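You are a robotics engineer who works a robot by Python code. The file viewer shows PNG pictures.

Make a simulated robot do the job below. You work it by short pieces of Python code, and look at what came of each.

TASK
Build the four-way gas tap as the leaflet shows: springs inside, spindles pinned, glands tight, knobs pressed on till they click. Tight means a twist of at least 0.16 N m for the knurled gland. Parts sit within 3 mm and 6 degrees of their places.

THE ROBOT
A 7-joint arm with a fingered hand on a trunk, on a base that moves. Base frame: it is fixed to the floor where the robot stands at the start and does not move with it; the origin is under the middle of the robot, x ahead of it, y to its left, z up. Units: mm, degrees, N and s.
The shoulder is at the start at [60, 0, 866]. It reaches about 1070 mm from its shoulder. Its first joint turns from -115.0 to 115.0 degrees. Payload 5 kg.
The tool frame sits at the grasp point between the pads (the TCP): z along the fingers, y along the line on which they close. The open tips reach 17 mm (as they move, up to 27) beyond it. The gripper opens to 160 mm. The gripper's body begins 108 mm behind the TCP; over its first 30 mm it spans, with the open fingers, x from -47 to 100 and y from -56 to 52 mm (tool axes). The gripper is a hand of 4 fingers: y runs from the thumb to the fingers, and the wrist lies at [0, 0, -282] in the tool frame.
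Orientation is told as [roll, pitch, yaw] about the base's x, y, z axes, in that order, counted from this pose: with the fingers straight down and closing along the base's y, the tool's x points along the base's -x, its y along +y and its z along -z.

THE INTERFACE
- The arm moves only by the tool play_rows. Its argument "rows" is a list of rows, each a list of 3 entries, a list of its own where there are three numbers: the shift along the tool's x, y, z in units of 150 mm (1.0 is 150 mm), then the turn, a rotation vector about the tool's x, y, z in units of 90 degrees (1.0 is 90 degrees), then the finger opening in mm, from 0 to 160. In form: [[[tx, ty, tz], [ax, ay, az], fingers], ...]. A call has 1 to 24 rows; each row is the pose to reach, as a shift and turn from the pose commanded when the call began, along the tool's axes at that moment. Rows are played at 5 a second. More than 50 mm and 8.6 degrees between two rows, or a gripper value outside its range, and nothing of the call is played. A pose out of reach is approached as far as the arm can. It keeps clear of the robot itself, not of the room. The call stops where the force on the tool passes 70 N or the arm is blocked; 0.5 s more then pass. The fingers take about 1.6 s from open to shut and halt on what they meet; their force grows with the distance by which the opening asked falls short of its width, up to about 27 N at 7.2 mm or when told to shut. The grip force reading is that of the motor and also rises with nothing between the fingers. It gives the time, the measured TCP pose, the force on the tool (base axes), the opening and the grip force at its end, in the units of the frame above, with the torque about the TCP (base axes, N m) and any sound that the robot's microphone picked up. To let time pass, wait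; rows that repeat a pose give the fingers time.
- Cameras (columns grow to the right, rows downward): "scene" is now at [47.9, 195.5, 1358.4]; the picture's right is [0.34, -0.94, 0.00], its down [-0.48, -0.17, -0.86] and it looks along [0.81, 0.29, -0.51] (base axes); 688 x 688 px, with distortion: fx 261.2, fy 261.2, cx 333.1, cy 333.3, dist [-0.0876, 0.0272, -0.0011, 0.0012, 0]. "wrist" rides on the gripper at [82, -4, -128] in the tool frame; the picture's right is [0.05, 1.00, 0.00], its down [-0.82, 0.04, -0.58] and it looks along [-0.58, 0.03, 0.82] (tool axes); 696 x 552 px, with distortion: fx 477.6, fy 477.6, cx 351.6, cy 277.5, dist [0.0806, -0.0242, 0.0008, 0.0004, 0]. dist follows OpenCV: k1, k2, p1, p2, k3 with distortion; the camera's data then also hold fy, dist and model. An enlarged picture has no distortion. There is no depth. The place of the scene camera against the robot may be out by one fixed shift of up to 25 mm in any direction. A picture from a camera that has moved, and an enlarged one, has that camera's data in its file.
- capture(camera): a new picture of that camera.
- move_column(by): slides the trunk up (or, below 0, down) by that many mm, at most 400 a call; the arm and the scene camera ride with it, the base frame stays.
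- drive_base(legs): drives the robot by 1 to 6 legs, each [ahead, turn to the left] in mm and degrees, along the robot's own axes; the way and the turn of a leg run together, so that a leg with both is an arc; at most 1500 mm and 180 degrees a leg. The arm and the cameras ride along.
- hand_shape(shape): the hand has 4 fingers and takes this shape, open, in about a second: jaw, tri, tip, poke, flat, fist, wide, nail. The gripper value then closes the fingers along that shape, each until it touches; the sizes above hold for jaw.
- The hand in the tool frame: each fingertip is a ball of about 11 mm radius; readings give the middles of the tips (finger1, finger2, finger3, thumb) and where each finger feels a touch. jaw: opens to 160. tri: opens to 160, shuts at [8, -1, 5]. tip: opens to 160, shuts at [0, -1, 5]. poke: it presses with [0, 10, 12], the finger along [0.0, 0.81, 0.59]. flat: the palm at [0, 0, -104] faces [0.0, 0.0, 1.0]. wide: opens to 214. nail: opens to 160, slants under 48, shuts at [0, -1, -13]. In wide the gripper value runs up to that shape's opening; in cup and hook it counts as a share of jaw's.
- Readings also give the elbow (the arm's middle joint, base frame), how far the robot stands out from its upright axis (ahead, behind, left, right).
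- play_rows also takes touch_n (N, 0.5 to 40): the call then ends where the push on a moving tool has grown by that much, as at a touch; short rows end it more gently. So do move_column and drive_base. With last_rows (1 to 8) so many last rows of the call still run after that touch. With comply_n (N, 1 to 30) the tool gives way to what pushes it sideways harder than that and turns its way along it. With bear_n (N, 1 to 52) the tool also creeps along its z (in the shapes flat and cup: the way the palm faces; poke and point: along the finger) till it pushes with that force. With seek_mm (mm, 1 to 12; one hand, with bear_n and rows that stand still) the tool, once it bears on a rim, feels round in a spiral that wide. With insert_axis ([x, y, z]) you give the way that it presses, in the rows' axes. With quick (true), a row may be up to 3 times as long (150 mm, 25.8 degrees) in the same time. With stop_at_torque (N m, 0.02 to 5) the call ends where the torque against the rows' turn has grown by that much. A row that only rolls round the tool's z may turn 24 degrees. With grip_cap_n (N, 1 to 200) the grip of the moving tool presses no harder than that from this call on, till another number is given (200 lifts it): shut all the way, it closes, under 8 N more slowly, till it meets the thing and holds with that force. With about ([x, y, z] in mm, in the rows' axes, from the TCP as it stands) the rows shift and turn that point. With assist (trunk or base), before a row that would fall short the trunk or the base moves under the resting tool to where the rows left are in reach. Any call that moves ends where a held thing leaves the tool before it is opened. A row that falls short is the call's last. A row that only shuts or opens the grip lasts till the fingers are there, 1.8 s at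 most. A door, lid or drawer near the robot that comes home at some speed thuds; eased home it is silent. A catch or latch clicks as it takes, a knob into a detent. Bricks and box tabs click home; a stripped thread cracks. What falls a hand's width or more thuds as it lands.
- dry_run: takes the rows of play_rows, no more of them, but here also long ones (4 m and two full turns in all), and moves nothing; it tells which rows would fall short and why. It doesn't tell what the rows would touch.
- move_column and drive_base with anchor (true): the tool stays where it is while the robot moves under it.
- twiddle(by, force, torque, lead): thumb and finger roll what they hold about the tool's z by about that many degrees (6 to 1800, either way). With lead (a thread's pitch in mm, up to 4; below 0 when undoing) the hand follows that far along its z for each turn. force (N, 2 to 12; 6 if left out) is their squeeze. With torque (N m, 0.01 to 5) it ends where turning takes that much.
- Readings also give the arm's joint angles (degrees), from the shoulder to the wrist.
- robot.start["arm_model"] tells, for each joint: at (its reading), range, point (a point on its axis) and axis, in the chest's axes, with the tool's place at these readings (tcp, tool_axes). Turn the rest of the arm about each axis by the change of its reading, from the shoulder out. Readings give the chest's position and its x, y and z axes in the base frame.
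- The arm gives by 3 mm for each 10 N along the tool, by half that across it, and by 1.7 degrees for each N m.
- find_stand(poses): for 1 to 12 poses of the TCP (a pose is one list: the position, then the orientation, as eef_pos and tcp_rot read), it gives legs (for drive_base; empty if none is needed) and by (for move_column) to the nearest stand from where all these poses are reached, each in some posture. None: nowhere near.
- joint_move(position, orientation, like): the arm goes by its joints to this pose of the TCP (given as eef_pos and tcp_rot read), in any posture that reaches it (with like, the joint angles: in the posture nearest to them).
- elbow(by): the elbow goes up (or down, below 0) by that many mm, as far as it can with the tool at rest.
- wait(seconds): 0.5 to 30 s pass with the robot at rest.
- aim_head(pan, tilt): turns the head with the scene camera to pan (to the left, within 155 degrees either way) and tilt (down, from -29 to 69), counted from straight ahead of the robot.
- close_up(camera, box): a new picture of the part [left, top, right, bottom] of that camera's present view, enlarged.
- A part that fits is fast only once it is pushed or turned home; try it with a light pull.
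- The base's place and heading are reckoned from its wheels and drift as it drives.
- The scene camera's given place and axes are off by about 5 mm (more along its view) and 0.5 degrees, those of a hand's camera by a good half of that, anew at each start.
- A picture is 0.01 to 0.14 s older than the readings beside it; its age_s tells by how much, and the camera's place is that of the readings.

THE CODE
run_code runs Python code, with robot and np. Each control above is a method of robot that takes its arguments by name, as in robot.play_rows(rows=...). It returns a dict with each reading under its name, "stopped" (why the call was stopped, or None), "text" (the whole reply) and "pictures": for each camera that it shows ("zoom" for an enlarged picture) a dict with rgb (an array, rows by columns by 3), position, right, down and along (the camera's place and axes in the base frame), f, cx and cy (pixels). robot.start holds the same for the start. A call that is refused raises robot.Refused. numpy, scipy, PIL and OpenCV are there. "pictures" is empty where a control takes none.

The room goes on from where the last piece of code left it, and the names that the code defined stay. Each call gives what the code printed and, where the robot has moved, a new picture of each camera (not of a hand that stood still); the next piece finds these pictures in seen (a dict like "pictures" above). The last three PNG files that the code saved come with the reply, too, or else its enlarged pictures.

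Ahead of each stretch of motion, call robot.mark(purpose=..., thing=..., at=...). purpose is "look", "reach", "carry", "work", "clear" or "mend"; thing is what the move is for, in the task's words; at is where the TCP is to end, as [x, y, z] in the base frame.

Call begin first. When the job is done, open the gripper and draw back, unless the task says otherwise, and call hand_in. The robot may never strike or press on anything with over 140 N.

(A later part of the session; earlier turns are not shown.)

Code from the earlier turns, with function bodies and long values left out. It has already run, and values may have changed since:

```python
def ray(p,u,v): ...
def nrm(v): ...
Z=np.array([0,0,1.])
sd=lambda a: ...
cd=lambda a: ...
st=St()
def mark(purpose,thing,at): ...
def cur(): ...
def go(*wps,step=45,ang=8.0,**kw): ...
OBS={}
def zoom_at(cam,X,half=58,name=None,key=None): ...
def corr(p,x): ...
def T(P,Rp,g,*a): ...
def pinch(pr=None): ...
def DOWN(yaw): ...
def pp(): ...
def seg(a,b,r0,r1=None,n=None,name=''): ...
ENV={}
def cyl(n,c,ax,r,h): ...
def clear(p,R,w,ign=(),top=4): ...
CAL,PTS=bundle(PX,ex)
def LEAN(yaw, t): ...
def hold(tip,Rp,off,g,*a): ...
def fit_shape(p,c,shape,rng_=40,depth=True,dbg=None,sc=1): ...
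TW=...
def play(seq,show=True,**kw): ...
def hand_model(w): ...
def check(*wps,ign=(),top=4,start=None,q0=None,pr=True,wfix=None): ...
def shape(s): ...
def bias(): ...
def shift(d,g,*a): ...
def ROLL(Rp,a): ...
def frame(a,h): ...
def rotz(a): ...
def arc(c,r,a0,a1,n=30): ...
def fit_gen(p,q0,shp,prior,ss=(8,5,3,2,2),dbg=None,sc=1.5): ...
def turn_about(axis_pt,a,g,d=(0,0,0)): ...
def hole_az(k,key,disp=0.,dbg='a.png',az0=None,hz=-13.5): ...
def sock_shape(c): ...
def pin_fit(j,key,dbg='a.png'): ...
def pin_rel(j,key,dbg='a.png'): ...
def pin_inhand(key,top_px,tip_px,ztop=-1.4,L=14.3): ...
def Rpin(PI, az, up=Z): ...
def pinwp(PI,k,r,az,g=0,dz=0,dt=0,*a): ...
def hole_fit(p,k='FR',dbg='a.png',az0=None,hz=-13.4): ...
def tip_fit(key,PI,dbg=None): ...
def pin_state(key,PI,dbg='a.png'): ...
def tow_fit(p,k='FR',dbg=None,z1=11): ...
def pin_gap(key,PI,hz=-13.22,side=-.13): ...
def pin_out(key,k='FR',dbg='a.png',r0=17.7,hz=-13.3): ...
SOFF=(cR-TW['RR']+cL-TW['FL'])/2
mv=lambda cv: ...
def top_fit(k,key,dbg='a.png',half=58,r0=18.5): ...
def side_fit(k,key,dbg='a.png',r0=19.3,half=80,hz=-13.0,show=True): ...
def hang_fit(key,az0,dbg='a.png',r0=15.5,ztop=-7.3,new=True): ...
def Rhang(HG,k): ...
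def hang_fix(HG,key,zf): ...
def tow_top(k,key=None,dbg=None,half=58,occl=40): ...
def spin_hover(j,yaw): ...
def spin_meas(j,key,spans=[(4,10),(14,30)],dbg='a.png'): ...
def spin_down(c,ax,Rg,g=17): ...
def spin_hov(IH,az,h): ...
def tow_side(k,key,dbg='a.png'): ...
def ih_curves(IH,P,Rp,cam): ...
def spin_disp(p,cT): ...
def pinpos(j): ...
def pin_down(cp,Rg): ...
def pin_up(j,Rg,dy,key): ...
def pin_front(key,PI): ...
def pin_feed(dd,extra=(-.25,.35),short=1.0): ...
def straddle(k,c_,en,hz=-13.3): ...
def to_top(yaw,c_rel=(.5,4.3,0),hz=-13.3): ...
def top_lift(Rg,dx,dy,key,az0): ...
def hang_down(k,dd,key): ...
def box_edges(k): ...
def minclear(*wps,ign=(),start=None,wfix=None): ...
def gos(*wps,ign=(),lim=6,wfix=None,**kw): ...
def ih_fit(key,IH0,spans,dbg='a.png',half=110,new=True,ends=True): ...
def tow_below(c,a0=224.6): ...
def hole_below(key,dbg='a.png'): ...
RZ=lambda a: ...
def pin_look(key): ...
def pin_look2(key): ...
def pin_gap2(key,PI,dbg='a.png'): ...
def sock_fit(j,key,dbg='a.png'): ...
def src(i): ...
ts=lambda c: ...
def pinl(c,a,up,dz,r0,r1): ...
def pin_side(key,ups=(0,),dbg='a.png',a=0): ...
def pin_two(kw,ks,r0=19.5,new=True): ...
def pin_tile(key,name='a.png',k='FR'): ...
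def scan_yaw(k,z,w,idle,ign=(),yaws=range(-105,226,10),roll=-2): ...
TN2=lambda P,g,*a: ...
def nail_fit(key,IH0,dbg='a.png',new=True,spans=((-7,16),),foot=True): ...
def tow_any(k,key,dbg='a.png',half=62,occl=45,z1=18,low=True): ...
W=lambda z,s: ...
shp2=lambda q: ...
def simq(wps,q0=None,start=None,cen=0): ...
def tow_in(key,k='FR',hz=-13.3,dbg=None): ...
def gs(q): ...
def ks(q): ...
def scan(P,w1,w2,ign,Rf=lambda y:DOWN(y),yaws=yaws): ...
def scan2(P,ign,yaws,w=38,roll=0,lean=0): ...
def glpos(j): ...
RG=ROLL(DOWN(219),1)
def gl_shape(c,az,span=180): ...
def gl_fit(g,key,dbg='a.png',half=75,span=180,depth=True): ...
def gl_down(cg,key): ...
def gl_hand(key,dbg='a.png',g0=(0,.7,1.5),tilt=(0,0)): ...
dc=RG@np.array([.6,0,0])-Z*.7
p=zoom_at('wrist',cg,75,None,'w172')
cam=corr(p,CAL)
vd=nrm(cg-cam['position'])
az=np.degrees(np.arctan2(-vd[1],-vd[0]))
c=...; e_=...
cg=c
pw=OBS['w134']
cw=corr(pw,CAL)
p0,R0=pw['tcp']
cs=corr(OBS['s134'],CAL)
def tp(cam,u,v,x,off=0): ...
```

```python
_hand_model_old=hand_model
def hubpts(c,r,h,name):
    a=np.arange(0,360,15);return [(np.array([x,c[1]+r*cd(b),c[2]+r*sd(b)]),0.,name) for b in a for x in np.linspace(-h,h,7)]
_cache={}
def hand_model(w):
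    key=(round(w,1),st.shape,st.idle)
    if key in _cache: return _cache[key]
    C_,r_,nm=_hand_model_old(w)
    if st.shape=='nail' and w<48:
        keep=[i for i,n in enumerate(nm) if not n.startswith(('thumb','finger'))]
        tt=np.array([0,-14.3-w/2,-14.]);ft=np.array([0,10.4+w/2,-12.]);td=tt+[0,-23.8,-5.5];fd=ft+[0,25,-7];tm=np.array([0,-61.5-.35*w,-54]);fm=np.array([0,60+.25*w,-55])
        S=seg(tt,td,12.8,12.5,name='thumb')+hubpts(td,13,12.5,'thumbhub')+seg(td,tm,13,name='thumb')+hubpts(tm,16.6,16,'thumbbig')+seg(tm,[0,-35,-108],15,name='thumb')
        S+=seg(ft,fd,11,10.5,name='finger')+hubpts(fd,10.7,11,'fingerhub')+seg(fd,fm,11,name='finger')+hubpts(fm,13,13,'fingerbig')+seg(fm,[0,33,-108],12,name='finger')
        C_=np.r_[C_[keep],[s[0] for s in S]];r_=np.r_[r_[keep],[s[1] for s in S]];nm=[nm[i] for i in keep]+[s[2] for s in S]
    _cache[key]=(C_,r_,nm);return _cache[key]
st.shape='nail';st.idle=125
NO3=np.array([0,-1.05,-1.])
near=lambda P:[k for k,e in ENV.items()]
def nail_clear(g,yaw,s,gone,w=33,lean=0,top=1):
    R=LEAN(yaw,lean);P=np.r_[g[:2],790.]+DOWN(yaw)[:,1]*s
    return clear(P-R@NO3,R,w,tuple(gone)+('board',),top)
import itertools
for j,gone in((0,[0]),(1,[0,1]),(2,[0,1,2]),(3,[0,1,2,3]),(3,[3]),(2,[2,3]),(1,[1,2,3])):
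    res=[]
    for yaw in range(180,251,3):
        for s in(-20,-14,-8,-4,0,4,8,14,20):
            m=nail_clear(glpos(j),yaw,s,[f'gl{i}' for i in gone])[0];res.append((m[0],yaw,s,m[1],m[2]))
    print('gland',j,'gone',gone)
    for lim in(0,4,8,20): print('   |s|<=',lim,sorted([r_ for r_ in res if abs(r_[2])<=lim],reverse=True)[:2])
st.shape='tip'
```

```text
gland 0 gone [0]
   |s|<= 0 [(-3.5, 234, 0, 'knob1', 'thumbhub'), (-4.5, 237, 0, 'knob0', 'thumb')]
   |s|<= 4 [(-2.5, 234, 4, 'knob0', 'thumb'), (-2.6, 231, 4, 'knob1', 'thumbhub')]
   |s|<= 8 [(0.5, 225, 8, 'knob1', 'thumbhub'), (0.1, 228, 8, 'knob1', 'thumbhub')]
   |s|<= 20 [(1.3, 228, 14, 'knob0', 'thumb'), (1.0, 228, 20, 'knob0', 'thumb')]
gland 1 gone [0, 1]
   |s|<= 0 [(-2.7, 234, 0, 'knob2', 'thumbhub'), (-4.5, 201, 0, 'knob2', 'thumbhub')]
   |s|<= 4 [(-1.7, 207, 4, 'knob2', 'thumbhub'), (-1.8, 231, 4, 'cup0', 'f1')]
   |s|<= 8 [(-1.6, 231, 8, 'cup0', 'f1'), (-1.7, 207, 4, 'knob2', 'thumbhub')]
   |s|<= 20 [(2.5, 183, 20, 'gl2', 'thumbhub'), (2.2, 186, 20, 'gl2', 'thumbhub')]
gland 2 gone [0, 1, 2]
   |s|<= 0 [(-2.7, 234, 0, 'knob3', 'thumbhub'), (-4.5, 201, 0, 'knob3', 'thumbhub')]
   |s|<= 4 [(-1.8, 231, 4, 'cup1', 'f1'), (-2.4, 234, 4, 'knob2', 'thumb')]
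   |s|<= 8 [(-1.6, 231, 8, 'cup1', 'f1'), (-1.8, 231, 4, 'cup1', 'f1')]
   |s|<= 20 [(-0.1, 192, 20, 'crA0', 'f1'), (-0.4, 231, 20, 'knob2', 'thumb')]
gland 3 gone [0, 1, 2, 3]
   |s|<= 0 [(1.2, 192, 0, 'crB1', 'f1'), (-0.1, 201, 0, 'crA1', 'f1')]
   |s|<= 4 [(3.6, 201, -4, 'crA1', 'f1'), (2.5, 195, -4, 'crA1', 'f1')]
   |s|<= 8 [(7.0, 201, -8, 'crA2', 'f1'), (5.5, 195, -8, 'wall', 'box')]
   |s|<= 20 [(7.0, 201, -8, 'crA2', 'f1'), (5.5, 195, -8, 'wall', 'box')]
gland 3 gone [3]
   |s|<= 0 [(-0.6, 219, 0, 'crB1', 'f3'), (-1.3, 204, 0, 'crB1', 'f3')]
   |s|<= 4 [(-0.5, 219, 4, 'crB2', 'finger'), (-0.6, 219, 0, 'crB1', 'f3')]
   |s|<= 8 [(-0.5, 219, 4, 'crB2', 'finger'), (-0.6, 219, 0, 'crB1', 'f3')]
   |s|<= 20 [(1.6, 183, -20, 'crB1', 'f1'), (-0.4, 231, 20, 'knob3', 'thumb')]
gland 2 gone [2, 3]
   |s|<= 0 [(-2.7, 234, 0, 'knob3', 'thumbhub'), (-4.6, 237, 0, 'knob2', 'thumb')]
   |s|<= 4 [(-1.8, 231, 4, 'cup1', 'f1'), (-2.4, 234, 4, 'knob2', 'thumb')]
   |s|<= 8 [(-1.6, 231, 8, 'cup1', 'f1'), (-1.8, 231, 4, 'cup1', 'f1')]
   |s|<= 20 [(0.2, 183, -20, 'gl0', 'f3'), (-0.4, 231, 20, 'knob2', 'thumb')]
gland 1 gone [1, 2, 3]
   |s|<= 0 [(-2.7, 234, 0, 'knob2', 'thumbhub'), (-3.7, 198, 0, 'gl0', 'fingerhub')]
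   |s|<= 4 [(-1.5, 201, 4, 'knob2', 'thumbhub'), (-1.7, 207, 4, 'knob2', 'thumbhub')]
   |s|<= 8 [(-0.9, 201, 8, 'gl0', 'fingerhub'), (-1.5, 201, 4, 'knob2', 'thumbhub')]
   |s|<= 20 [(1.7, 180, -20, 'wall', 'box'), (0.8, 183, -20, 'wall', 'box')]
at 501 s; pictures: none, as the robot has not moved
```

```python
st.shape='nail';st.idle=125
def nail_pose(g,yaw,s,roll=-2.5,lean=0,w=33,dz=0,ds=0):
    R=ROLL(LEAN(yaw,lean),roll);P=np.r_[g[:2],790.]+DOWN(yaw)[:,1]*s+DOWN(yaw)[:,0]*ds
    tn=R@np.array([0,-13-w/2,-1.]);p=P-R@NO3;p[2]=790-tn[2]+dz+abs(lean)*.08
    return p,R
ENV0=dict(ENV)
loc=lambda P:[k for k,e in ENV0.items() if k in('wall','mop','green','discG','greenboard','table') or np.linalg.norm(e[1][:2]-P[:2])<215]
best={}
for j,gone in((0,[0]),(1,[0,1]),(2,[0,1,2]),(3,[0,1,2,3])):
    ign=[k for k in ENV if k not in loc(glpos(j))]+[f'gl{i}' for i in gone]+['board']
    res=[]
    for yaw in range(177,238,3):
        lean=3 if yaw<200 else 0
        for s in(-12,-8,-4,0,4,8,12,16,20,24,28,32):
            m=clear(*nail_pose(glpos(j),yaw,s,lean=lean),33,ign,1)[0];res.append((m[0],yaw,s,m[1],m[2]))
    print('gland',j);best[j]=res
    for lim in(0,8,16,32): print('   |s|<=',lim,sorted([r_ for r_ in res if abs(r_[2])<=lim],reverse=True)[:3])
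st.shape='tip'
```

```text
gland 0
   |s|<= 0 [(-3.8, 234, 0, 'knob1', 'thumbhub'), (-4.4, 237, 0, 'knob0', 'thumb'), (-6.2, 231, 0, 'knob1', 'thumbhub')]
   |s|<= 8 [(-0.5, 231, 8, 'knob0', 'thumb'), (-0.6, 228, 8, 'knob1', 'thumbhub'), (-0.8, 225, 8, 'knob1', 'thumb')]
   |s|<= 16 [(4.9, 222, 16, 'knob0', 'thumb'), (4.6, 219, 16, 'knob1', 'thumb'), (3.1, 225, 16, 'knob0', 'thumb')]
   |s|<= 32 [(4.9, 222, 16, 'knob0', 'thumb'), (4.6, 219, 16, 'knob1', 'thumb'), (4.5, 222, 24, 'knob0', 'thumb')]
gland 1
   |s|<= 0 [(-3.2, 234, 0, 'knob2', 'thumbhub'), (-4.5, 237, 0, 'knob1', 'thumb'), (-4.9, 201, 0, 'knob2', 'thumbhub')]
   |s|<= 8 [(0.6, 228, 8, 'crB0', 'fingerhub'), (-0.3, 231, 8, 'knob1', 'thumb'), (-0.3, 225, 8, 'crB0', 'fingerhub')]
   |s|<= 16 [(0.9, 228, 12, 'crB0', 'fingerhub'), (0.6, 228, 8, 'crB0', 'fingerhub'), (0.1, 228, 16, 'crB0', 'fingerhub')]
   |s|<= 32 [(7.8, 177, 28, 'wall', 'box'), (7.6, 177, 32, 'wall', 'box'), (5.0, 192, 28, 'nozRR', 'f3')]
gland 2
   |s|<= 0 [(-3.2, 234, 0, 'knob3', 'thumbhub'), (-4.5, 237, 0, 'knob2', 'thumb'), (-4.9, 201, 0, 'knob3', 'thumbhub')]
   |s|<= 8 [(-0.3, 231, 8, 'knob2', 'thumb'), (-1.1, 219, 8, 'knob3', 'thumb'), (-1.8, 216, 8, 'crB1', 'finger')]
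   |s|<= 16 [(-0.3, 231, 8, 'knob2', 'thumb'), (-0.5, 231, 12, 'knob2', 'thumb'), (-0.8, 231, 16, 'knob2', 'thumb')]
   |s|<= 32 [(6.2, 189, 32, 'crB0', 'f1'), (6.0, 180, 32, 'crB0', 'f1'), (4.5, 183, 32, 'crB0', 'f1')]
gland 3
   |s|<= 0 [(2.7, 192, 0, 'crB1', 'f1'), (1.7, 222, 0, 'crA1', 'f3'), (1.7, 201, 0, 'crA1', 'f1')]
   |s|<= 8 [(6.5, 198, -8, 'crA1', 'f1'), (6.5, 195, -8, 'crA1', 'f1'), (5.2, 201, -4, 'crA1', 'f1')]
   |s|<= 16 [(6.5, 198, -8, 'crA1', 'f1'), (6.5, 195, -8, 'crA1', 'f1'), (6.2, 192, -12, 'mop', 'wrist')]
   |s|<= 32 [(6.5, 198, -8, 'crA1', 'f1'), (6.5, 195, -8, 'crA1', 'f1'), (6.2, 192, -12, 'mop', 'wrist')]
at 501 s; pictures: none, as the robot has not moved
```

```python
def push_pose(g,yaw,s,lean=0,dz=1.3,w=52,roll=-2.5):
    """un-slanted pinch, thumb's nail dz over the board, the gland (if it stood s further along y) against the thumb"""
    R=ROLL(LEAN(yaw,lean),roll);ey=DOWN(yaw)[:,1]
    tb=R@np.array([0,-14-w/2,4.3]);tn=R@np.array([0,-17.5-w/2,19.3])
    p=np.r_[g[:2],0]+ey*(s-14.5-12.2)-tb;p[2]=790+dz+abs(lean)*.08-tn[2]
    return p,R
st.shape='tip';st.idle=125
yaw=221;g0=np.r_[cg[:2],802]
RS=ROLL(DOWN(yaw),-2.5)
wS=(np.array([1075,215,856.]),RS,60)
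check(shift(Z*8,20),wS,top=4);print('shape change',clear(wS[0],wS[1],160,(),4))
st.shape='nail'
h=push_pose(g0,yaw,-2,dz=24)+(52,);a=push_pose(g0,yaw,-2)+(52,);b=push_pose(g0,yaw,17)+(52,)
q=check(h,start=wS[:2],wfix=160,top=4);check(h,start=wS[:2],wfix=52,top=4)
check(a,b,start=h[:2],wfix=52,top=5,ign=('gl0','board'))
n=nail_pose(g0,yaw,17);check((n[0]+Z*19,n[1],52),start=b[:2],wfix=52,top=4,ign=('gl0','board'));check(n+(33,),start=(n[0]+Z*19,n[1]),wfix=33,top=6,ign=('gl0','board'))
st.idle=95;check((n[0]+Z*125,n[1],25),start=(n[0]+Z*12,n[1]),wfix=25,top=5,ign=('gl0',))
st.shape='tip';st.idle=125
```

```text
clear [(8.4, 'towRR', 'f3', 0), (10.4, 'armRR', 'f3', 0), (12.5, 'towbRR', 'f3', 0), (14.5, 'SRR', 'f3', 0)] of 6 | arm (33.8, 'wall') q [  35.   63.   56.   68.  -75.   89. -148.] margin 24 ikerr 0.0
shape change [(14.6, 'wall', 'thumb'), (23.0, 'knob2', 'thumbnail'), (27.3, 'towFR', 'f3'), (30.5, 'knob1', 'thumbnail')]
clear [(0.7, 'wall', 'thumb', 5), (1.9, 'knob1', 'thumbnail', 5), (12.4, 'towRR', 'f3', 5), (13.2, 'hub', 'f3', 5)] of 5 | arm (33.6, 'wall') q [  32.   64.   56.   67.  -75.   88. -145.] margin 25 ikerr 0.0
clear [(12.4, 'towRR', 'f3', 5), (13.2, 'hub', 'f3', 5), (13.6, 'nutFR', 'f1', 5), (14.0, 'knob0', 'thumbtip', 5)] of 5 | arm (33.6, 'wall') q [  32.   64.   56.   67.  -75.   88. -145.] margin 25 ikerr 0.0
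clear [(-7.0, 'nozFR', 'f1', 5), (-6.9, 'armFR', 'f3', 5), (-5.1, 'nutFR', 'f1', 5), (1.1, 'hub', 'f3', 5), (5.5, 'knob0', 'thumbtip', 2)] of 5 | arm (29.0, 'wall') q [  31.   67.   56.   69.  -76.   85. -142.] margin 28 ikerr 0.0
clear [(-1.1, 'nutFR', 'f1', 0), (-1.0, 'nozFR', 'f1', 0), (-0.7, 'armFR', 'f3', 0), (4.1, 'hub', 'f3', 0)] of 1 | arm (37.5, 'wall') q [  31.   66.   56.   70.  -76.   84. -140.] margin 32 ikerr 0.0
clear [(5.4, 'knob0', 'thumb', 2), (5.6, 'foot', 'f3', 2), (5.7, 'knob1', 'thumb', 2), (7.2, 'nutFR', 'f1', 0), (7.8, 'hub', 'f3', 0), (8.1, 'table', 'thumb', 2)] of 2 | arm (33.6, 'wall') q [  31.   67.   56.   69.  -76.   84. -141.] margin 31 ikerr 0.0
clear [(2.6, 'nutFR', 'f1', 1), (3.2, 'nozFR', 'f1', 1), (3.8, 'armFR', 'f3', 1), (6.9, 'knob0', 'thumbhub', 0), (7.8, 'hub', 'f3', 0)] of 14 | arm (33.6, 'wall') q [  31.   60.   57.   66.  -74.   94. -147.] margin 25 ikerr 0.0
at 501 s; pictures: none, as the robot has not moved
```

```python
st.shape='nail'
ign=[k for k in ENV if k not in loc(glpos(0)) and not k.endswith(('FR','FL','RR','RL')) and k not in('hub','foot')]+['gl0','board']
res=[]
for yaw in range(214,242,4):
    for du in range(-24,5,4):
        for dv in range(0,29,4):
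            g=np.array([1096.2+du,244.4+dv,802]);
            if np.min([np.linalg.norm(np.clip(g[:2],ENV['crB0'][1][:2]-[4,9],ENV['crB0'][1][:2]+[4,9])-g[:2])])<17: continue
            n=nail_pose(g,yaw,0);st.idle=125;m=clear(*n,33,ign,1)[0]
            if m[0]<3: continue
            m2=min(clear(n[0]+Z*z,n[1],33,ign,1)[0] for z in(15,30,50))
            st.idle=95;m3=min(clear(n[0]+Z*z,n[1],25,ign,1)[0] for z in(14,25,40,60))
            res.append((min(m,m2,m3),yaw,du,dv))
for r_ in sorted(res,reverse=True)[:12]: print(r_)
st.shape='tip';st.idle=125
```

```text
((3.5, 'knob1', 'thumb'), 226, -12, 8)
((3.2, 'armFR', 'f3'), 222, -12, 12)
((3.2, 'armFR', 'f3'), 222, -16, 8)
((2.6, 'nutFR', 'f1'), 218, -8, 12)
((2.0, 'nutFR', 'f1'), 218, -16, 8)
((1.0, 'armFR', 'f3'), 226, -16, 8)
((0.4, 'armFR', 'f3'), 222, -16, 12)
((0.4, 'armFR', 'f3'), 222, -20, 8)
((-0.0, 'nutFR', 'f1'), 218, -12, 12)
((-1.8, 'nutFR', 'f1'), 218, -16, 12)
((-1.8, 'armFR', 'f3'), 226, -16, 12)
((-2.3, 'towbFR', 'f3'), 226, -20, 8)
at 501 s; pictures: none, as the robot has not moved
```

```python
yaw=222;RS=ROLL(DOWN(yaw),-1);ey=DOWN(yaw)[:,1]
b0=bias()*[1,1,0]*.5
A=np.r_[cg[:2],806.3]-b0
wps=[T(A+Z*16,RS,35,3),T(A,RS,35,8),T(A+ey*19.5,RS,35,5),T(A+ey*18+Z*18,RS,35),wS]
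check(*wps,ign=('gl0',),top=6,wfix=35)
mark('mend','gland, slid to where the nails have room',A+ey*19.5)
r=go(*wps[:3],touch_n=4,grip_cap_n=25)
cg=gl_fit(cg+ey*17,'w173',span=50,half=80)
```

```text
clear [(1.3, 'board', 'thumbnail', 3), (1.6, 'armFR', 'f3', 7), (2.0, 'nozFR', 'f1', 7), (3.0, 'nutFR', 'f1', 7), (4.9, 'knob0', 'thumbtip', 3), (8.1, 'hub', 'f3', 6)] of 16 | arm (23.5, 'wall') q [  34.   63.   56.   68.  -75.   89. -147.] margin 25 ikerr 0.0
t=503.3 pinch=[1083.27  259.49  808.22] z=[-0.01  0.01 -1.  ] x=[-0.74 -0.67 -0.  ] err=[0.07 0.56 1.92] F=[-0.06 -0.19  0.8 ] w=33.7 gf=0.0
   | touch: [-, -, -, [-0.3, -19.2, 10.3]]
gland top [1086.    256.68  803.58] d [ 1.14 -0.39  1.87] 0.25 in pinch frame [-0.14 -3.97  4.58]
at 503 s; pictures: scene, wrist, a.png
```

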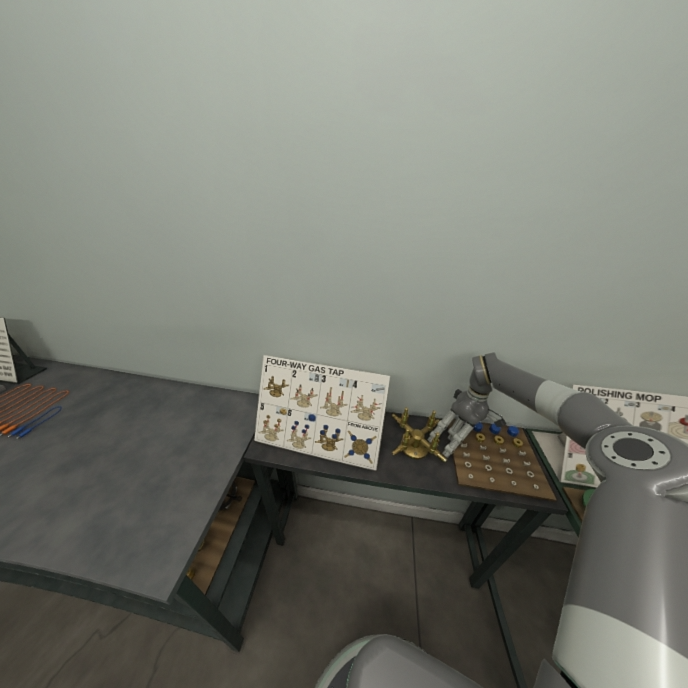

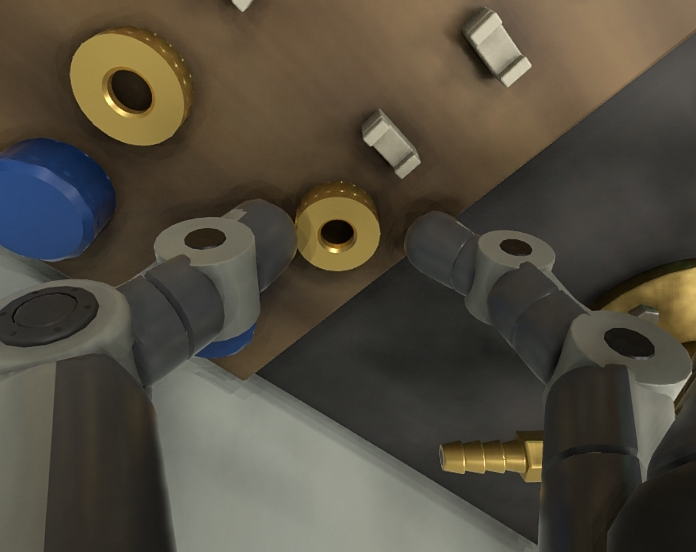

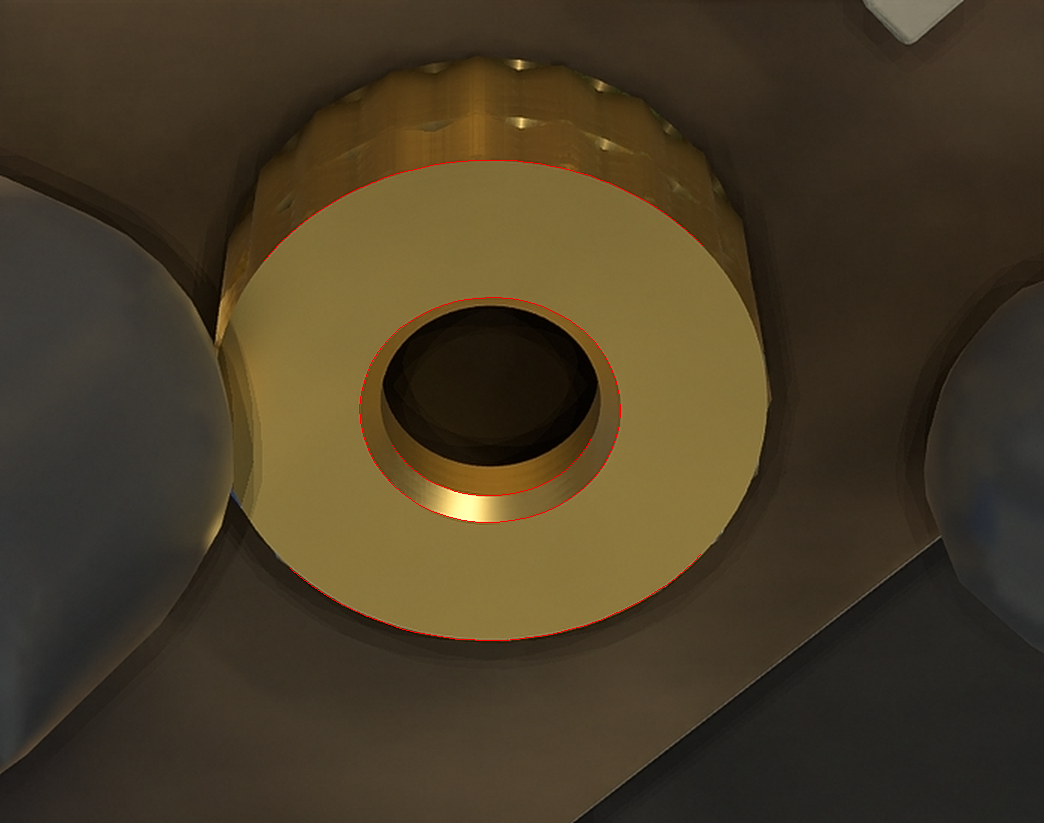

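```python
cyl('gl0',np.r_[cg[:2]-[.5,.8],790],Z,14.5,12)
P,Rp=pinch(cur())
wps=[T(P-ey*4+Z*18,RS,35),wS]
print(minclear(*wps,ign=('gl0','board')))
mark('reach','gland',cg)
r=go(*wps);shape('nail')
n=nail_pose(cg-[.5,.8,0],222,0)
h0=(wS[0]+[3,12,-8],n[1],35,2.0);h=(n[0]+Z*22,n[1],35,9)
check(h0,wfix=160,top=3);check(h,start=h0[:2],wfix=35,top=3);check(h,start=h0[:2],wfix=100,top=3)
r=go(h0,h);print(st.r['fingertips'])
cg=gl_fit(cg,'w174',span=60,half=80)
```

```text
(2.3, 'armFR', 'f3')
t=504.3 pinch=[1075.65  216.07  852.07] z=[-0.01  0.02 -1.  ] x=[-0.75 -0.66 -0.  ] err=[0.31 1.42 1.29] F=[ 0.06  0.19 -0.2 ] w=58.8 gf=0.0
clear [(10.3, 'wall', 'thumb', 1), (16.6, 'knob1', 'thumbnail', 1), (19.7, 'towFR', 'f3', 1)] of 1 | arm (41.4, 'wall') q [  34.   64.   57.   68.  -75.   89. -148.] margin 24 ikerr 0.0
clear [(5.2, 'armFR', 'f3', 5), (5.6, 'nozFR', 'f1', 5), (6.2, 'nutFR', 'f1', 5)] of 5 | arm (35.3, 'wall') q [  32.   66.   56.   68.  -76.   86. -144.] margin 25 ikerr 0.0
clear [(-5.4, 'knob1', 'thumbnail', 3), (0.4, 'board', 'thumbnail', 5), (5.2, 'armFR', 'f3', 5)] of 5 | arm (35.3, 'wall') q [  32.   66.   56.   68.  -76.   86. -144.] margin 25 ikerr 0.0
t=508.4 pinch=[1083.7   256.07  806.45] z=[-0.02  0.02 -1.  ] x=[-0.74 -0.67 -0.  ] err=[-1.4  -0.27 -0.62] F=[ 0.73 -0.34  0.2 ] w=35.7 gf=0.0
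[[30.9, 125.5, -14.4], [0.0, 28.0, -12.3], [-29.4, 123.3, -13.0], [-0.2, -31.6, -13.8]]
gland top [1084.54  255.58  802.02] d [-1.46 -1.1  -1.57] 0.24 in pinch frame [-0.29 -1.02  4.41]
at 508 s; pictures: scene, wrist, a.png
```

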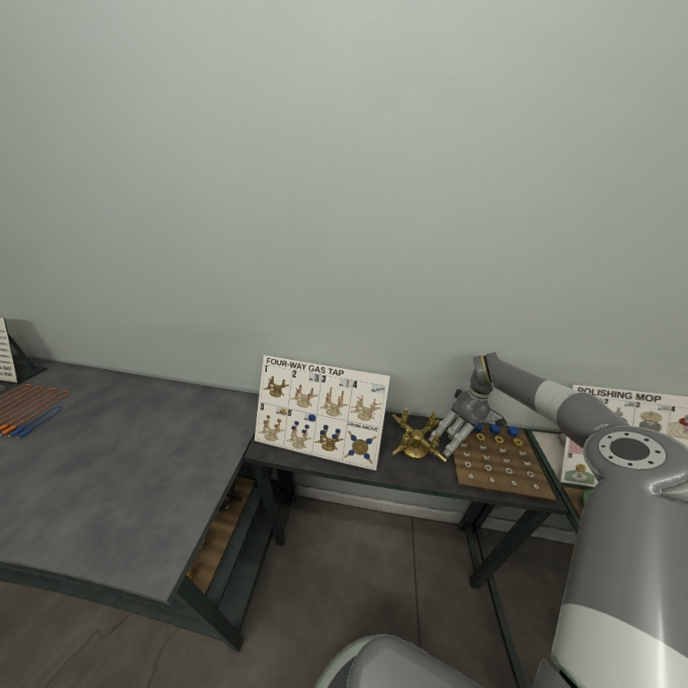

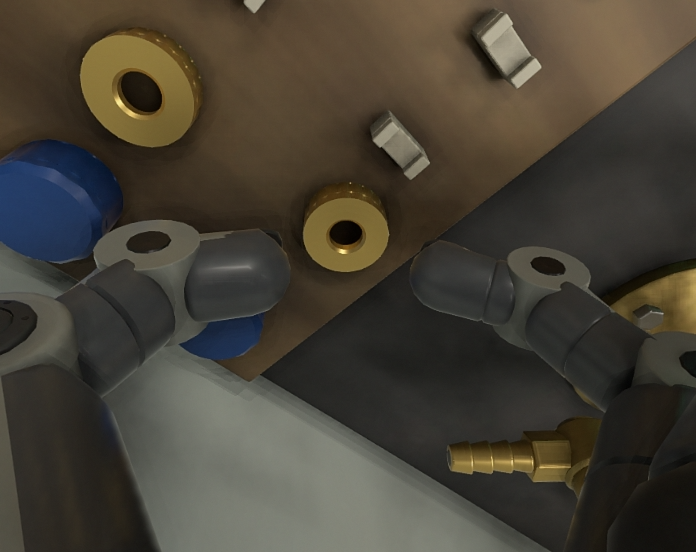

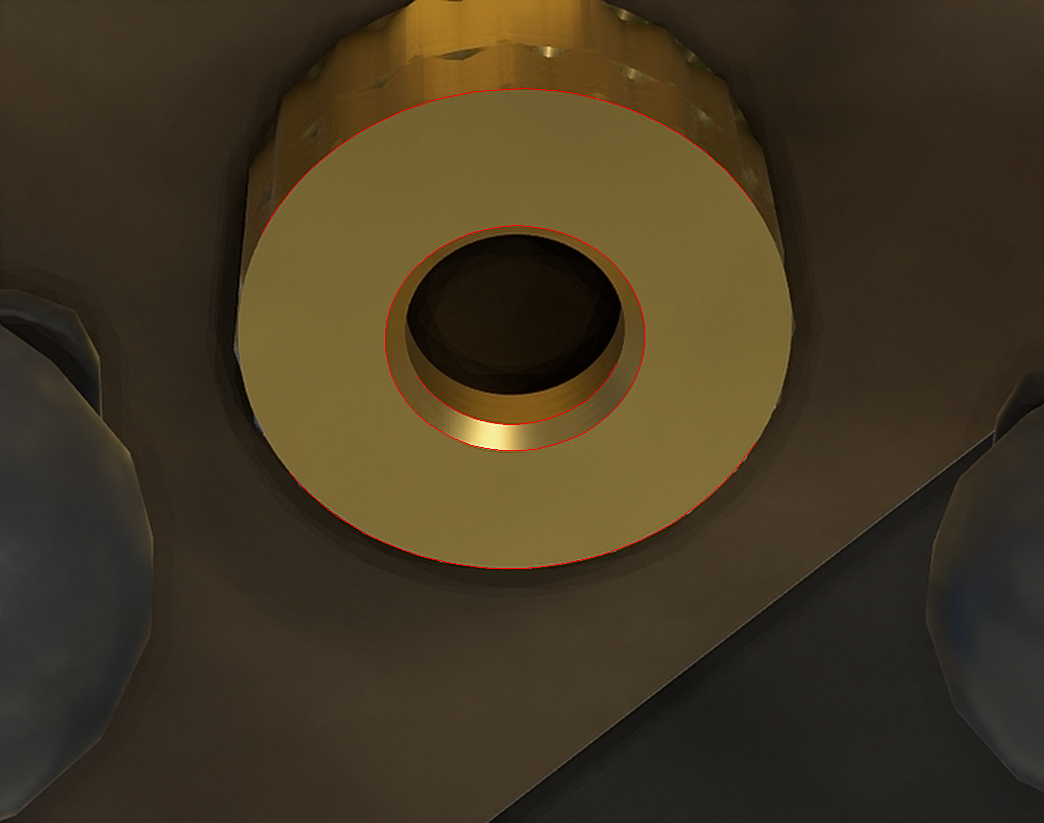

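```python
def nail_down(cg,key,w=35):
    P,Rp=pinch();d=cg-(P+Rp@np.array([0,-.4,-19.6]))
    r=go(shift(d+Z*6,w,9),shift(d,w,1.5),touch_n=2.5)
    return gl_fit(cg,key,span=50,half=90,dbg='b.png')
cg=nail_down(cg,'w175')
```

```text
t=510.9 pinch=[1085.8   256.22  784.78] z=[-0.01  0.02 -1.  ] x=[-0.74 -0.67 -0.  ] err=[ 0.42 -0.29  1.73] F=[ 0.13 -0.57  1.6 ] w=35.3 gf=0.1
   | touch: [-, -, -, [0.4, -31.2, -0.7]]
   | stopped in row 7: the force on the tool changed by as much as was asked; the commanded pose now lies on the row's line, as far along as the tool got
gland top [1085.94  256.42  802.3 ] d [1.4  0.84 0.28] 0.25 in pinch frame [ -0.27   0.45 -17.51]
at 511 s; pictures: scene, wrist, b.png
```

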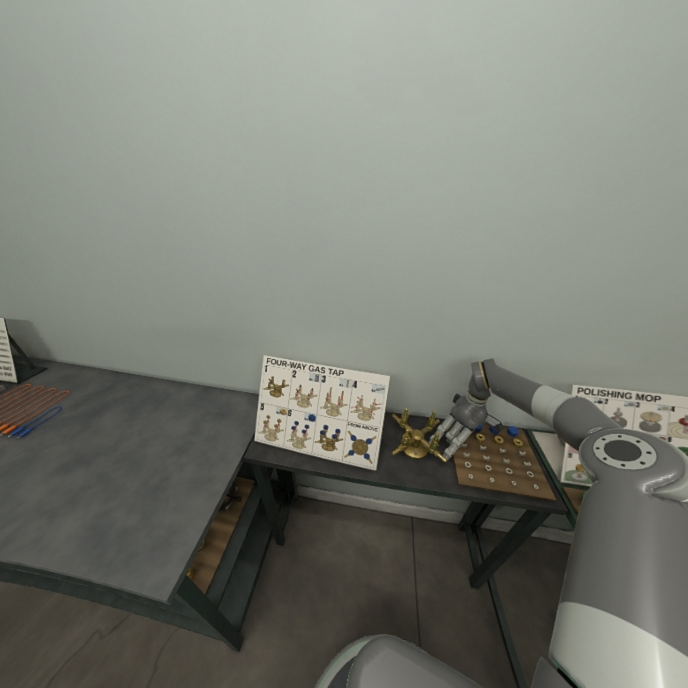

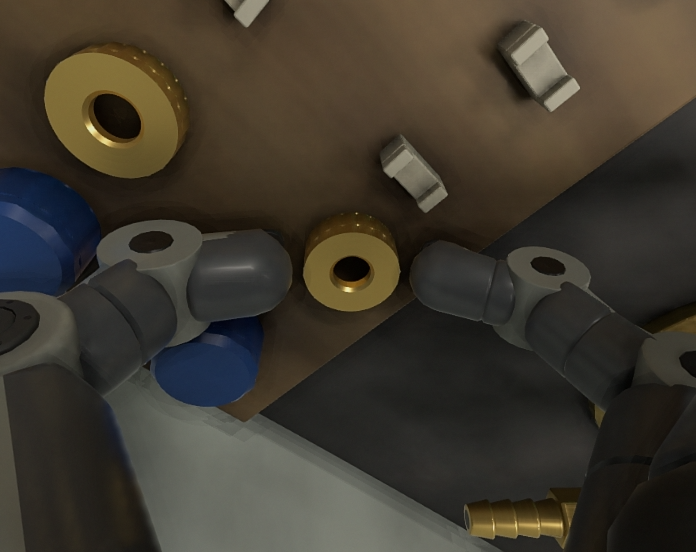

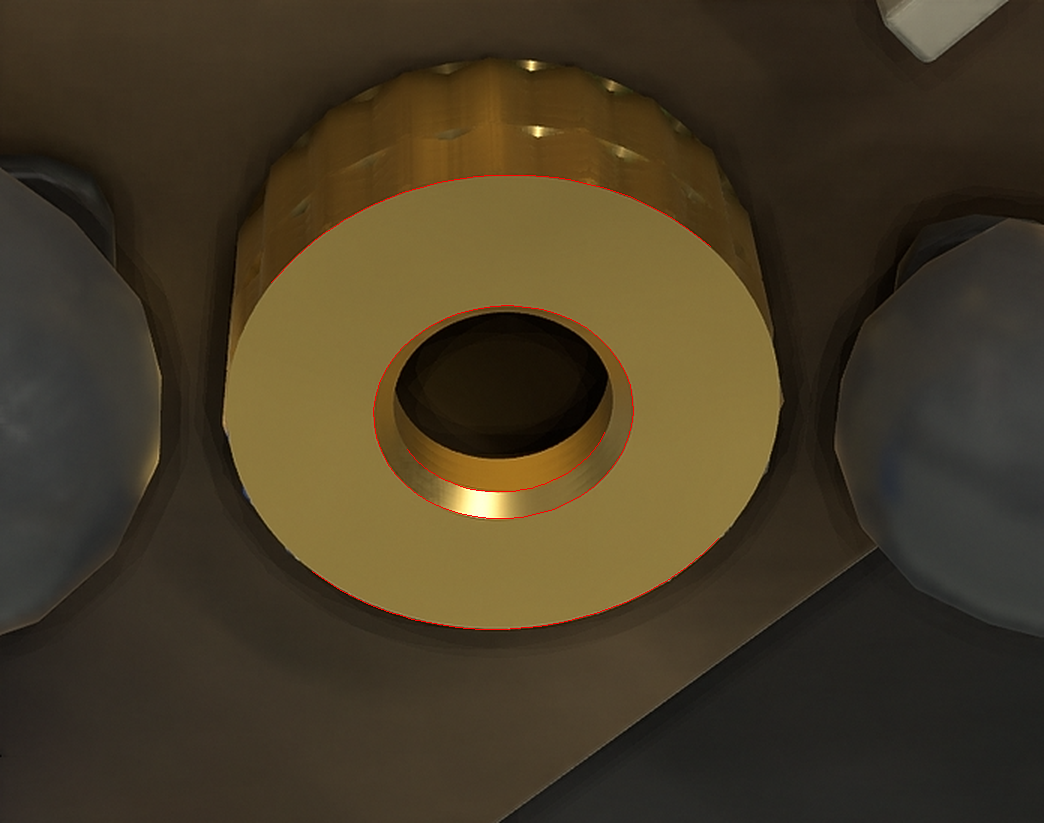

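```python
p0,R0=cur()
r=play([(p0,R0,0)],grip_cap_n=6,bear_n=3);print(st.r['fingertips'])
mark('carry','gland',TW['FR']+Z*10)
r=go(shift(Z*24-ey*2,0,8));print(st.r['fingertips'])
GH=gl_hand('w176',g0=(0,0,-17.3),tilt=(0,-2.5))
```

```text
t=512.8 pinch=[1085.95  256.14  783.81] z=[-0.01  0.02 -1.  ] x=[-0.74 -0.67 -0.  ] err=[ 0.55 -0.37 -1.12] F=[0.63 0.01 3.  ] w=24.7 gf=6.2
   | touch: [[29.7, 98.4, 13.1], [-0.7, 12.4, -12.6], -, [0.6, -19.0, -10.4]]
[[30.1, 97.6, 2.9], [0.2, 21.8, -12.1], [-29.9, 104.2, 0.0], [-0.1, -26.1, -14.1]]
t=514.1 pinch=[1086.65  253.64  805.96] z=[-0.01  0.02 -1.  ] x=[-0.74 -0.67 -0.  ] err=[-0.03 -1.42 -1.77] F=[ 1.35  0.61 -0.3 ] w=24.3 gf=6.4
   | touch: [-, [0.9, 12.2, -11.2], -, [-0.5, -16.0, -13.8]]
[[30.3, 94.5, 3.3], [-0.1, 20.9, -12.2], [-30.2, 95.2, 4.5], [-0.1, -26.1, -14.1]]
gland top in pinch frame [ -0.17  -0.8  -17.57] tilt [ 0.51 -1.13] 0.23
at 514 s; pictures: scene, wrist, a.png
```

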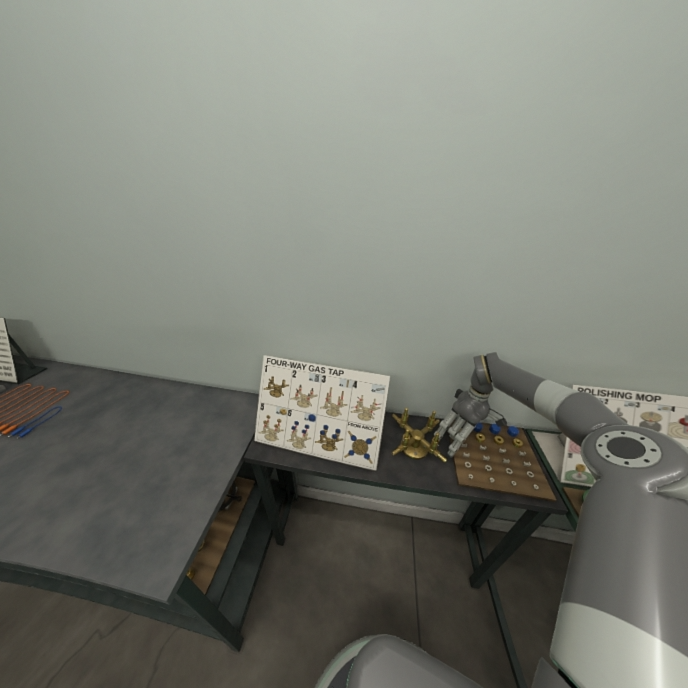

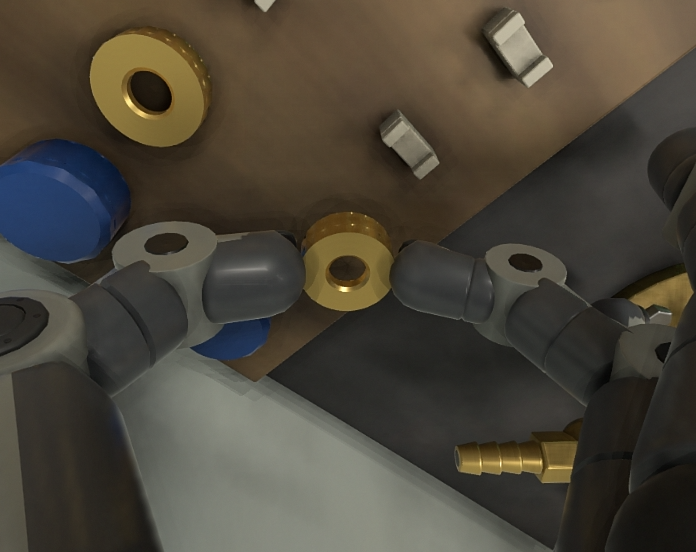

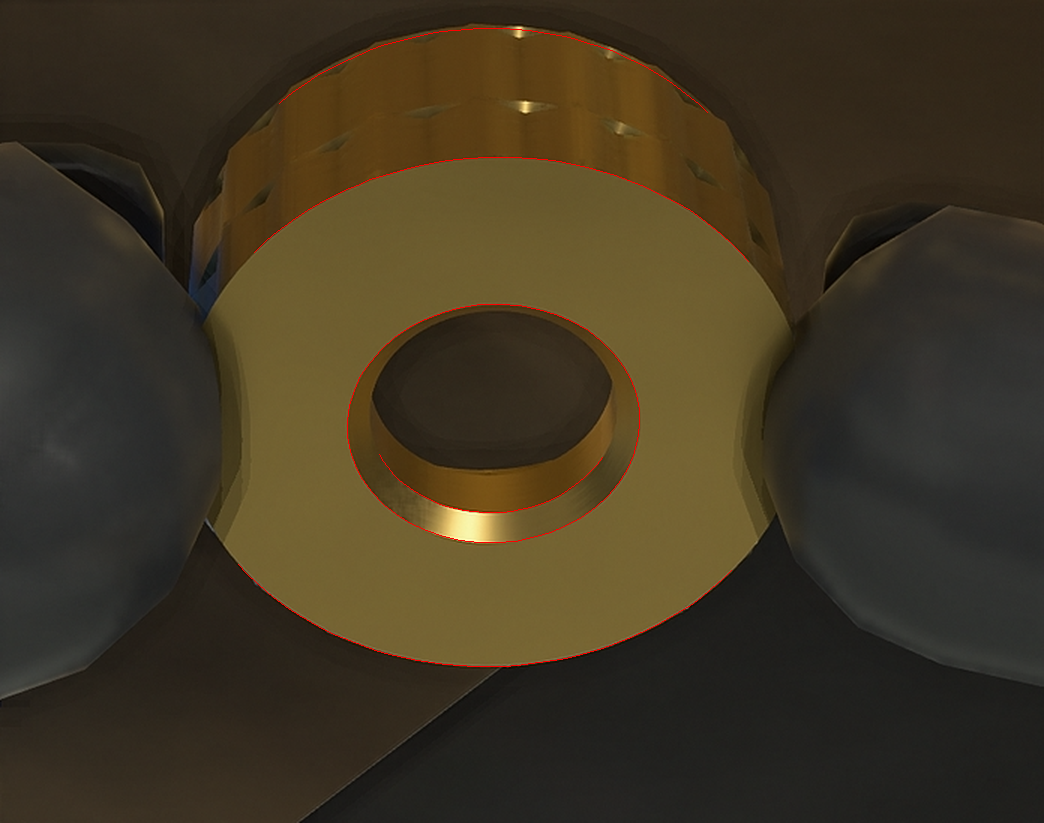

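```python
ENV.pop('gl0',None);st.idle=95
def scanN(k,ztop,yaws,extra=()):
    for kk in extra: cyl('G'+kk,TW[kk]-Z*7,Z,14.5,12)
    for y in yaws:
        m=[]
        for w,idle in((24,95),(36,125)):
            st.idle=idle;p,R,_=hold(TW[k]+Z*ztop,ROLL(DOWN(y),-1),np.array([0,-.5,-22.]),w);m.append(clear(p,R,w,('S'+k,'tow'+k,'pin'+k),1)[0])
        print('  ',k,y,m)
    for kk in extra: ENV.pop('G'+kk)
    st.idle=95
scanN('FR',5,(215,220,225,230,235,240,245))
scanN('FL',5,(215,220,225,230,235),('FR',))
scanN('RR',5,(220,225,230),('FR',))
scanN('RL',5,(150,155,160,165,170,175),('FR','RR','FL'))
scanN('RL',5,(-50,-45,-40),())
```

```text
FR 215 [(2.7, 'SFL', 'f3in'), (11.5, 'SFL', 'f3')]
   FR 220 [(9.0, 'SFL', 'f3in'), (18.0, 'SFL', 'f3')]
   FR 225 [(15.2, 'SFL', 'f3in'), (24.6, 'SFL', 'f3')]
   FR 230 [(21.5, 'SFL', 'f3in'), (30.2, 'towbFR', 'thumb')]
   FR 235 [(27.7, 'SFL', 'f3in'), (28.0, 'towRR', 'thumbhub')]
   FR 240 [(22.8, 'SRR', 'thumbbig'), (22.4, 'towRR', 'thumbhub')]
   FR 245 [(16.0, 'SRR', 'thumbbig'), (16.0, 'SRR', 'thumbbig')]
   FL 215 [(2.2, 'leaflet', 'f3in'), (20.0, 'leaflet', 'box')]
   FL 220 [(9.2, 'leaflet', 'f3in'), (15.6, 'leaflet', 'box')]
   FL 225 [(12.2, 'leaflet', 'box'), (12.2, 'leaflet', 'box')]
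   FL 230 [(10.3, 'leaflet', 'box'), (10.3, 'leaflet', 'box')]
   FL 235 [(10.3, 'leaflet', 'box'), (10.3, 'leaflet', 'box')]
   RR 220 [(-0.7, 'towFL', 'f1'), (-0.7, 'towFL', 'f1')]
   RR 225 [(9.0, 'towFL', 'f3'), (9.0, 'towFL', 'f3')]
   RR 230 [(-0.8, 'towFL', 'f3'), (-0.8, 'towFL', 'f3')]
   RL 150 [(2.1, 'wall', 'f3'), (2.1, 'wall', 'f3')]
   RL 155 [(10.4, 'gusset', 'f1'), (10.4, 'gusset', 'f1')]
   RL 160 [(8.9, 'SRR', 'thumbbig'), (7.9, 'GRR', 'thumbhub')]
   RL 165 [(2.2, 'SRR', 'thumbbig'), (1.7, 'SRR', 'thumbbig')]
   RL 170 [(-0.2, 'SRR', 'thumbbig'), (-2.0, 'SRR', 'thumbbig')]
   RL 175 [(1.1, 'SRR', 'thumbbig'), (-2.0, 'SRR', 'thumbbig')]
   RL -50 [(-0.7, 'towFR', 'f1'), (-0.7, 'towFR', 'f1')]
   RL -45 [(7.6, 'wall', 'cam'), (7.6, 'wall', 'cam')]
   RL -40 [(-0.8, 'towFR', 'f3'), (-0.8, 'towFR', 'f3')]
at 514 s; pictures: none, as the robot has not moved
```

```python
def Rgl(GH,yaw): return frame(-Z,np.array([cd(yaw),sd(yaw),0]))@frame(GH[1],np.array([1.,0,0])).T
P,Rp=pinch(cur());top=P+Rp@GH[0]
Rd=Rgl(GH,238)
wps=[hold(np.r_[top[:2]-ey[:2]*3,900],Rp,GH[0],0,30),hold([1078,268,952],Rgl(GH,224),GH[0],0,30),hold([1010,345,955],Rgl(GH,236),GH[0],0,30),hold(TW['FR']+Z*58,Rd,GH[0],0,25),hold(TW['FR']+Z*48,Rd,GH[0],0,12)]
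q=check(*wps,wfix=24,top=5);check(hold(TW['FR']+Z*5,Rd,GH[0],0),start=wps[-1][:2],q0=q,wfix=24,top=4,ign=('SFR','towFR','pinFR'))
r=gos(*wps,wfix=24,lim=4);print(r['joint angles'])
GH=gl_hand('w177',g0=GH[0],tilt=np.degrees(GH[1][:2]),dbg='b.png')
c,e_=tow_top('FR','w178','a.png',half=70,occl=75);P,Rp=pinch();dd=c-(P+Rp@GH[0]);print('tower - gland top',dd,e_,'axis',Rp@GH[1])
```

```text
clear [(6.8, 'armFR', 'f3', 0), (7.2, 'nozFR', 'f1', 0), (7.5, 'nutFR', 'f1', 0), (11.7, 'hub', 'f3', 0), (13.1, 'towbRR', 'f3in', 0)] of 36 | arm (29.4, 'wall') q [  38.   49.   66.   94.  -69.   83. -143.] margin 22 ikerr 0.0
clear [(25.8, 'SRR', 'thumbbig', 5), (27.1, 'towRR', 'thumbhub', 5), (32.0, 'towbFR', 'thumb', 5), (33.0, 'SFL', 'f3in', 5)] of 5 | arm (131.6, 'wall') q [  37.   51.   65.   95.  -70.   80. -140.] margin 30 ikerr 0.0
t=516.8 pinch=[986.35 366.46 913.77] z=[-0.01  0.02 -1.  ] x=[-0.53 -0.85 -0.01] err=[-0.98 -0.86 -1.29] F=[0.34 1.36 0.9 ] w=24.3 gf=6.0
   | touch: [-, [0.2, 12.9, -10.9], -, [-0.2, -16.6, -12.3]]
[38.2, 49.4, 66.7, 93.9, -69.5, 83.4, -142.5]
gland top in pinch frame [ -0.26  -0.84 -17.36] tilt [ 0.65 -1.15] 0.04
tower - gland top [  0.1    1.28 -46.45] 0.2590570535444952 axis [-0.  0. -1.]
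at 517 s; pictures: scene, wrist, b.png, a.png
```

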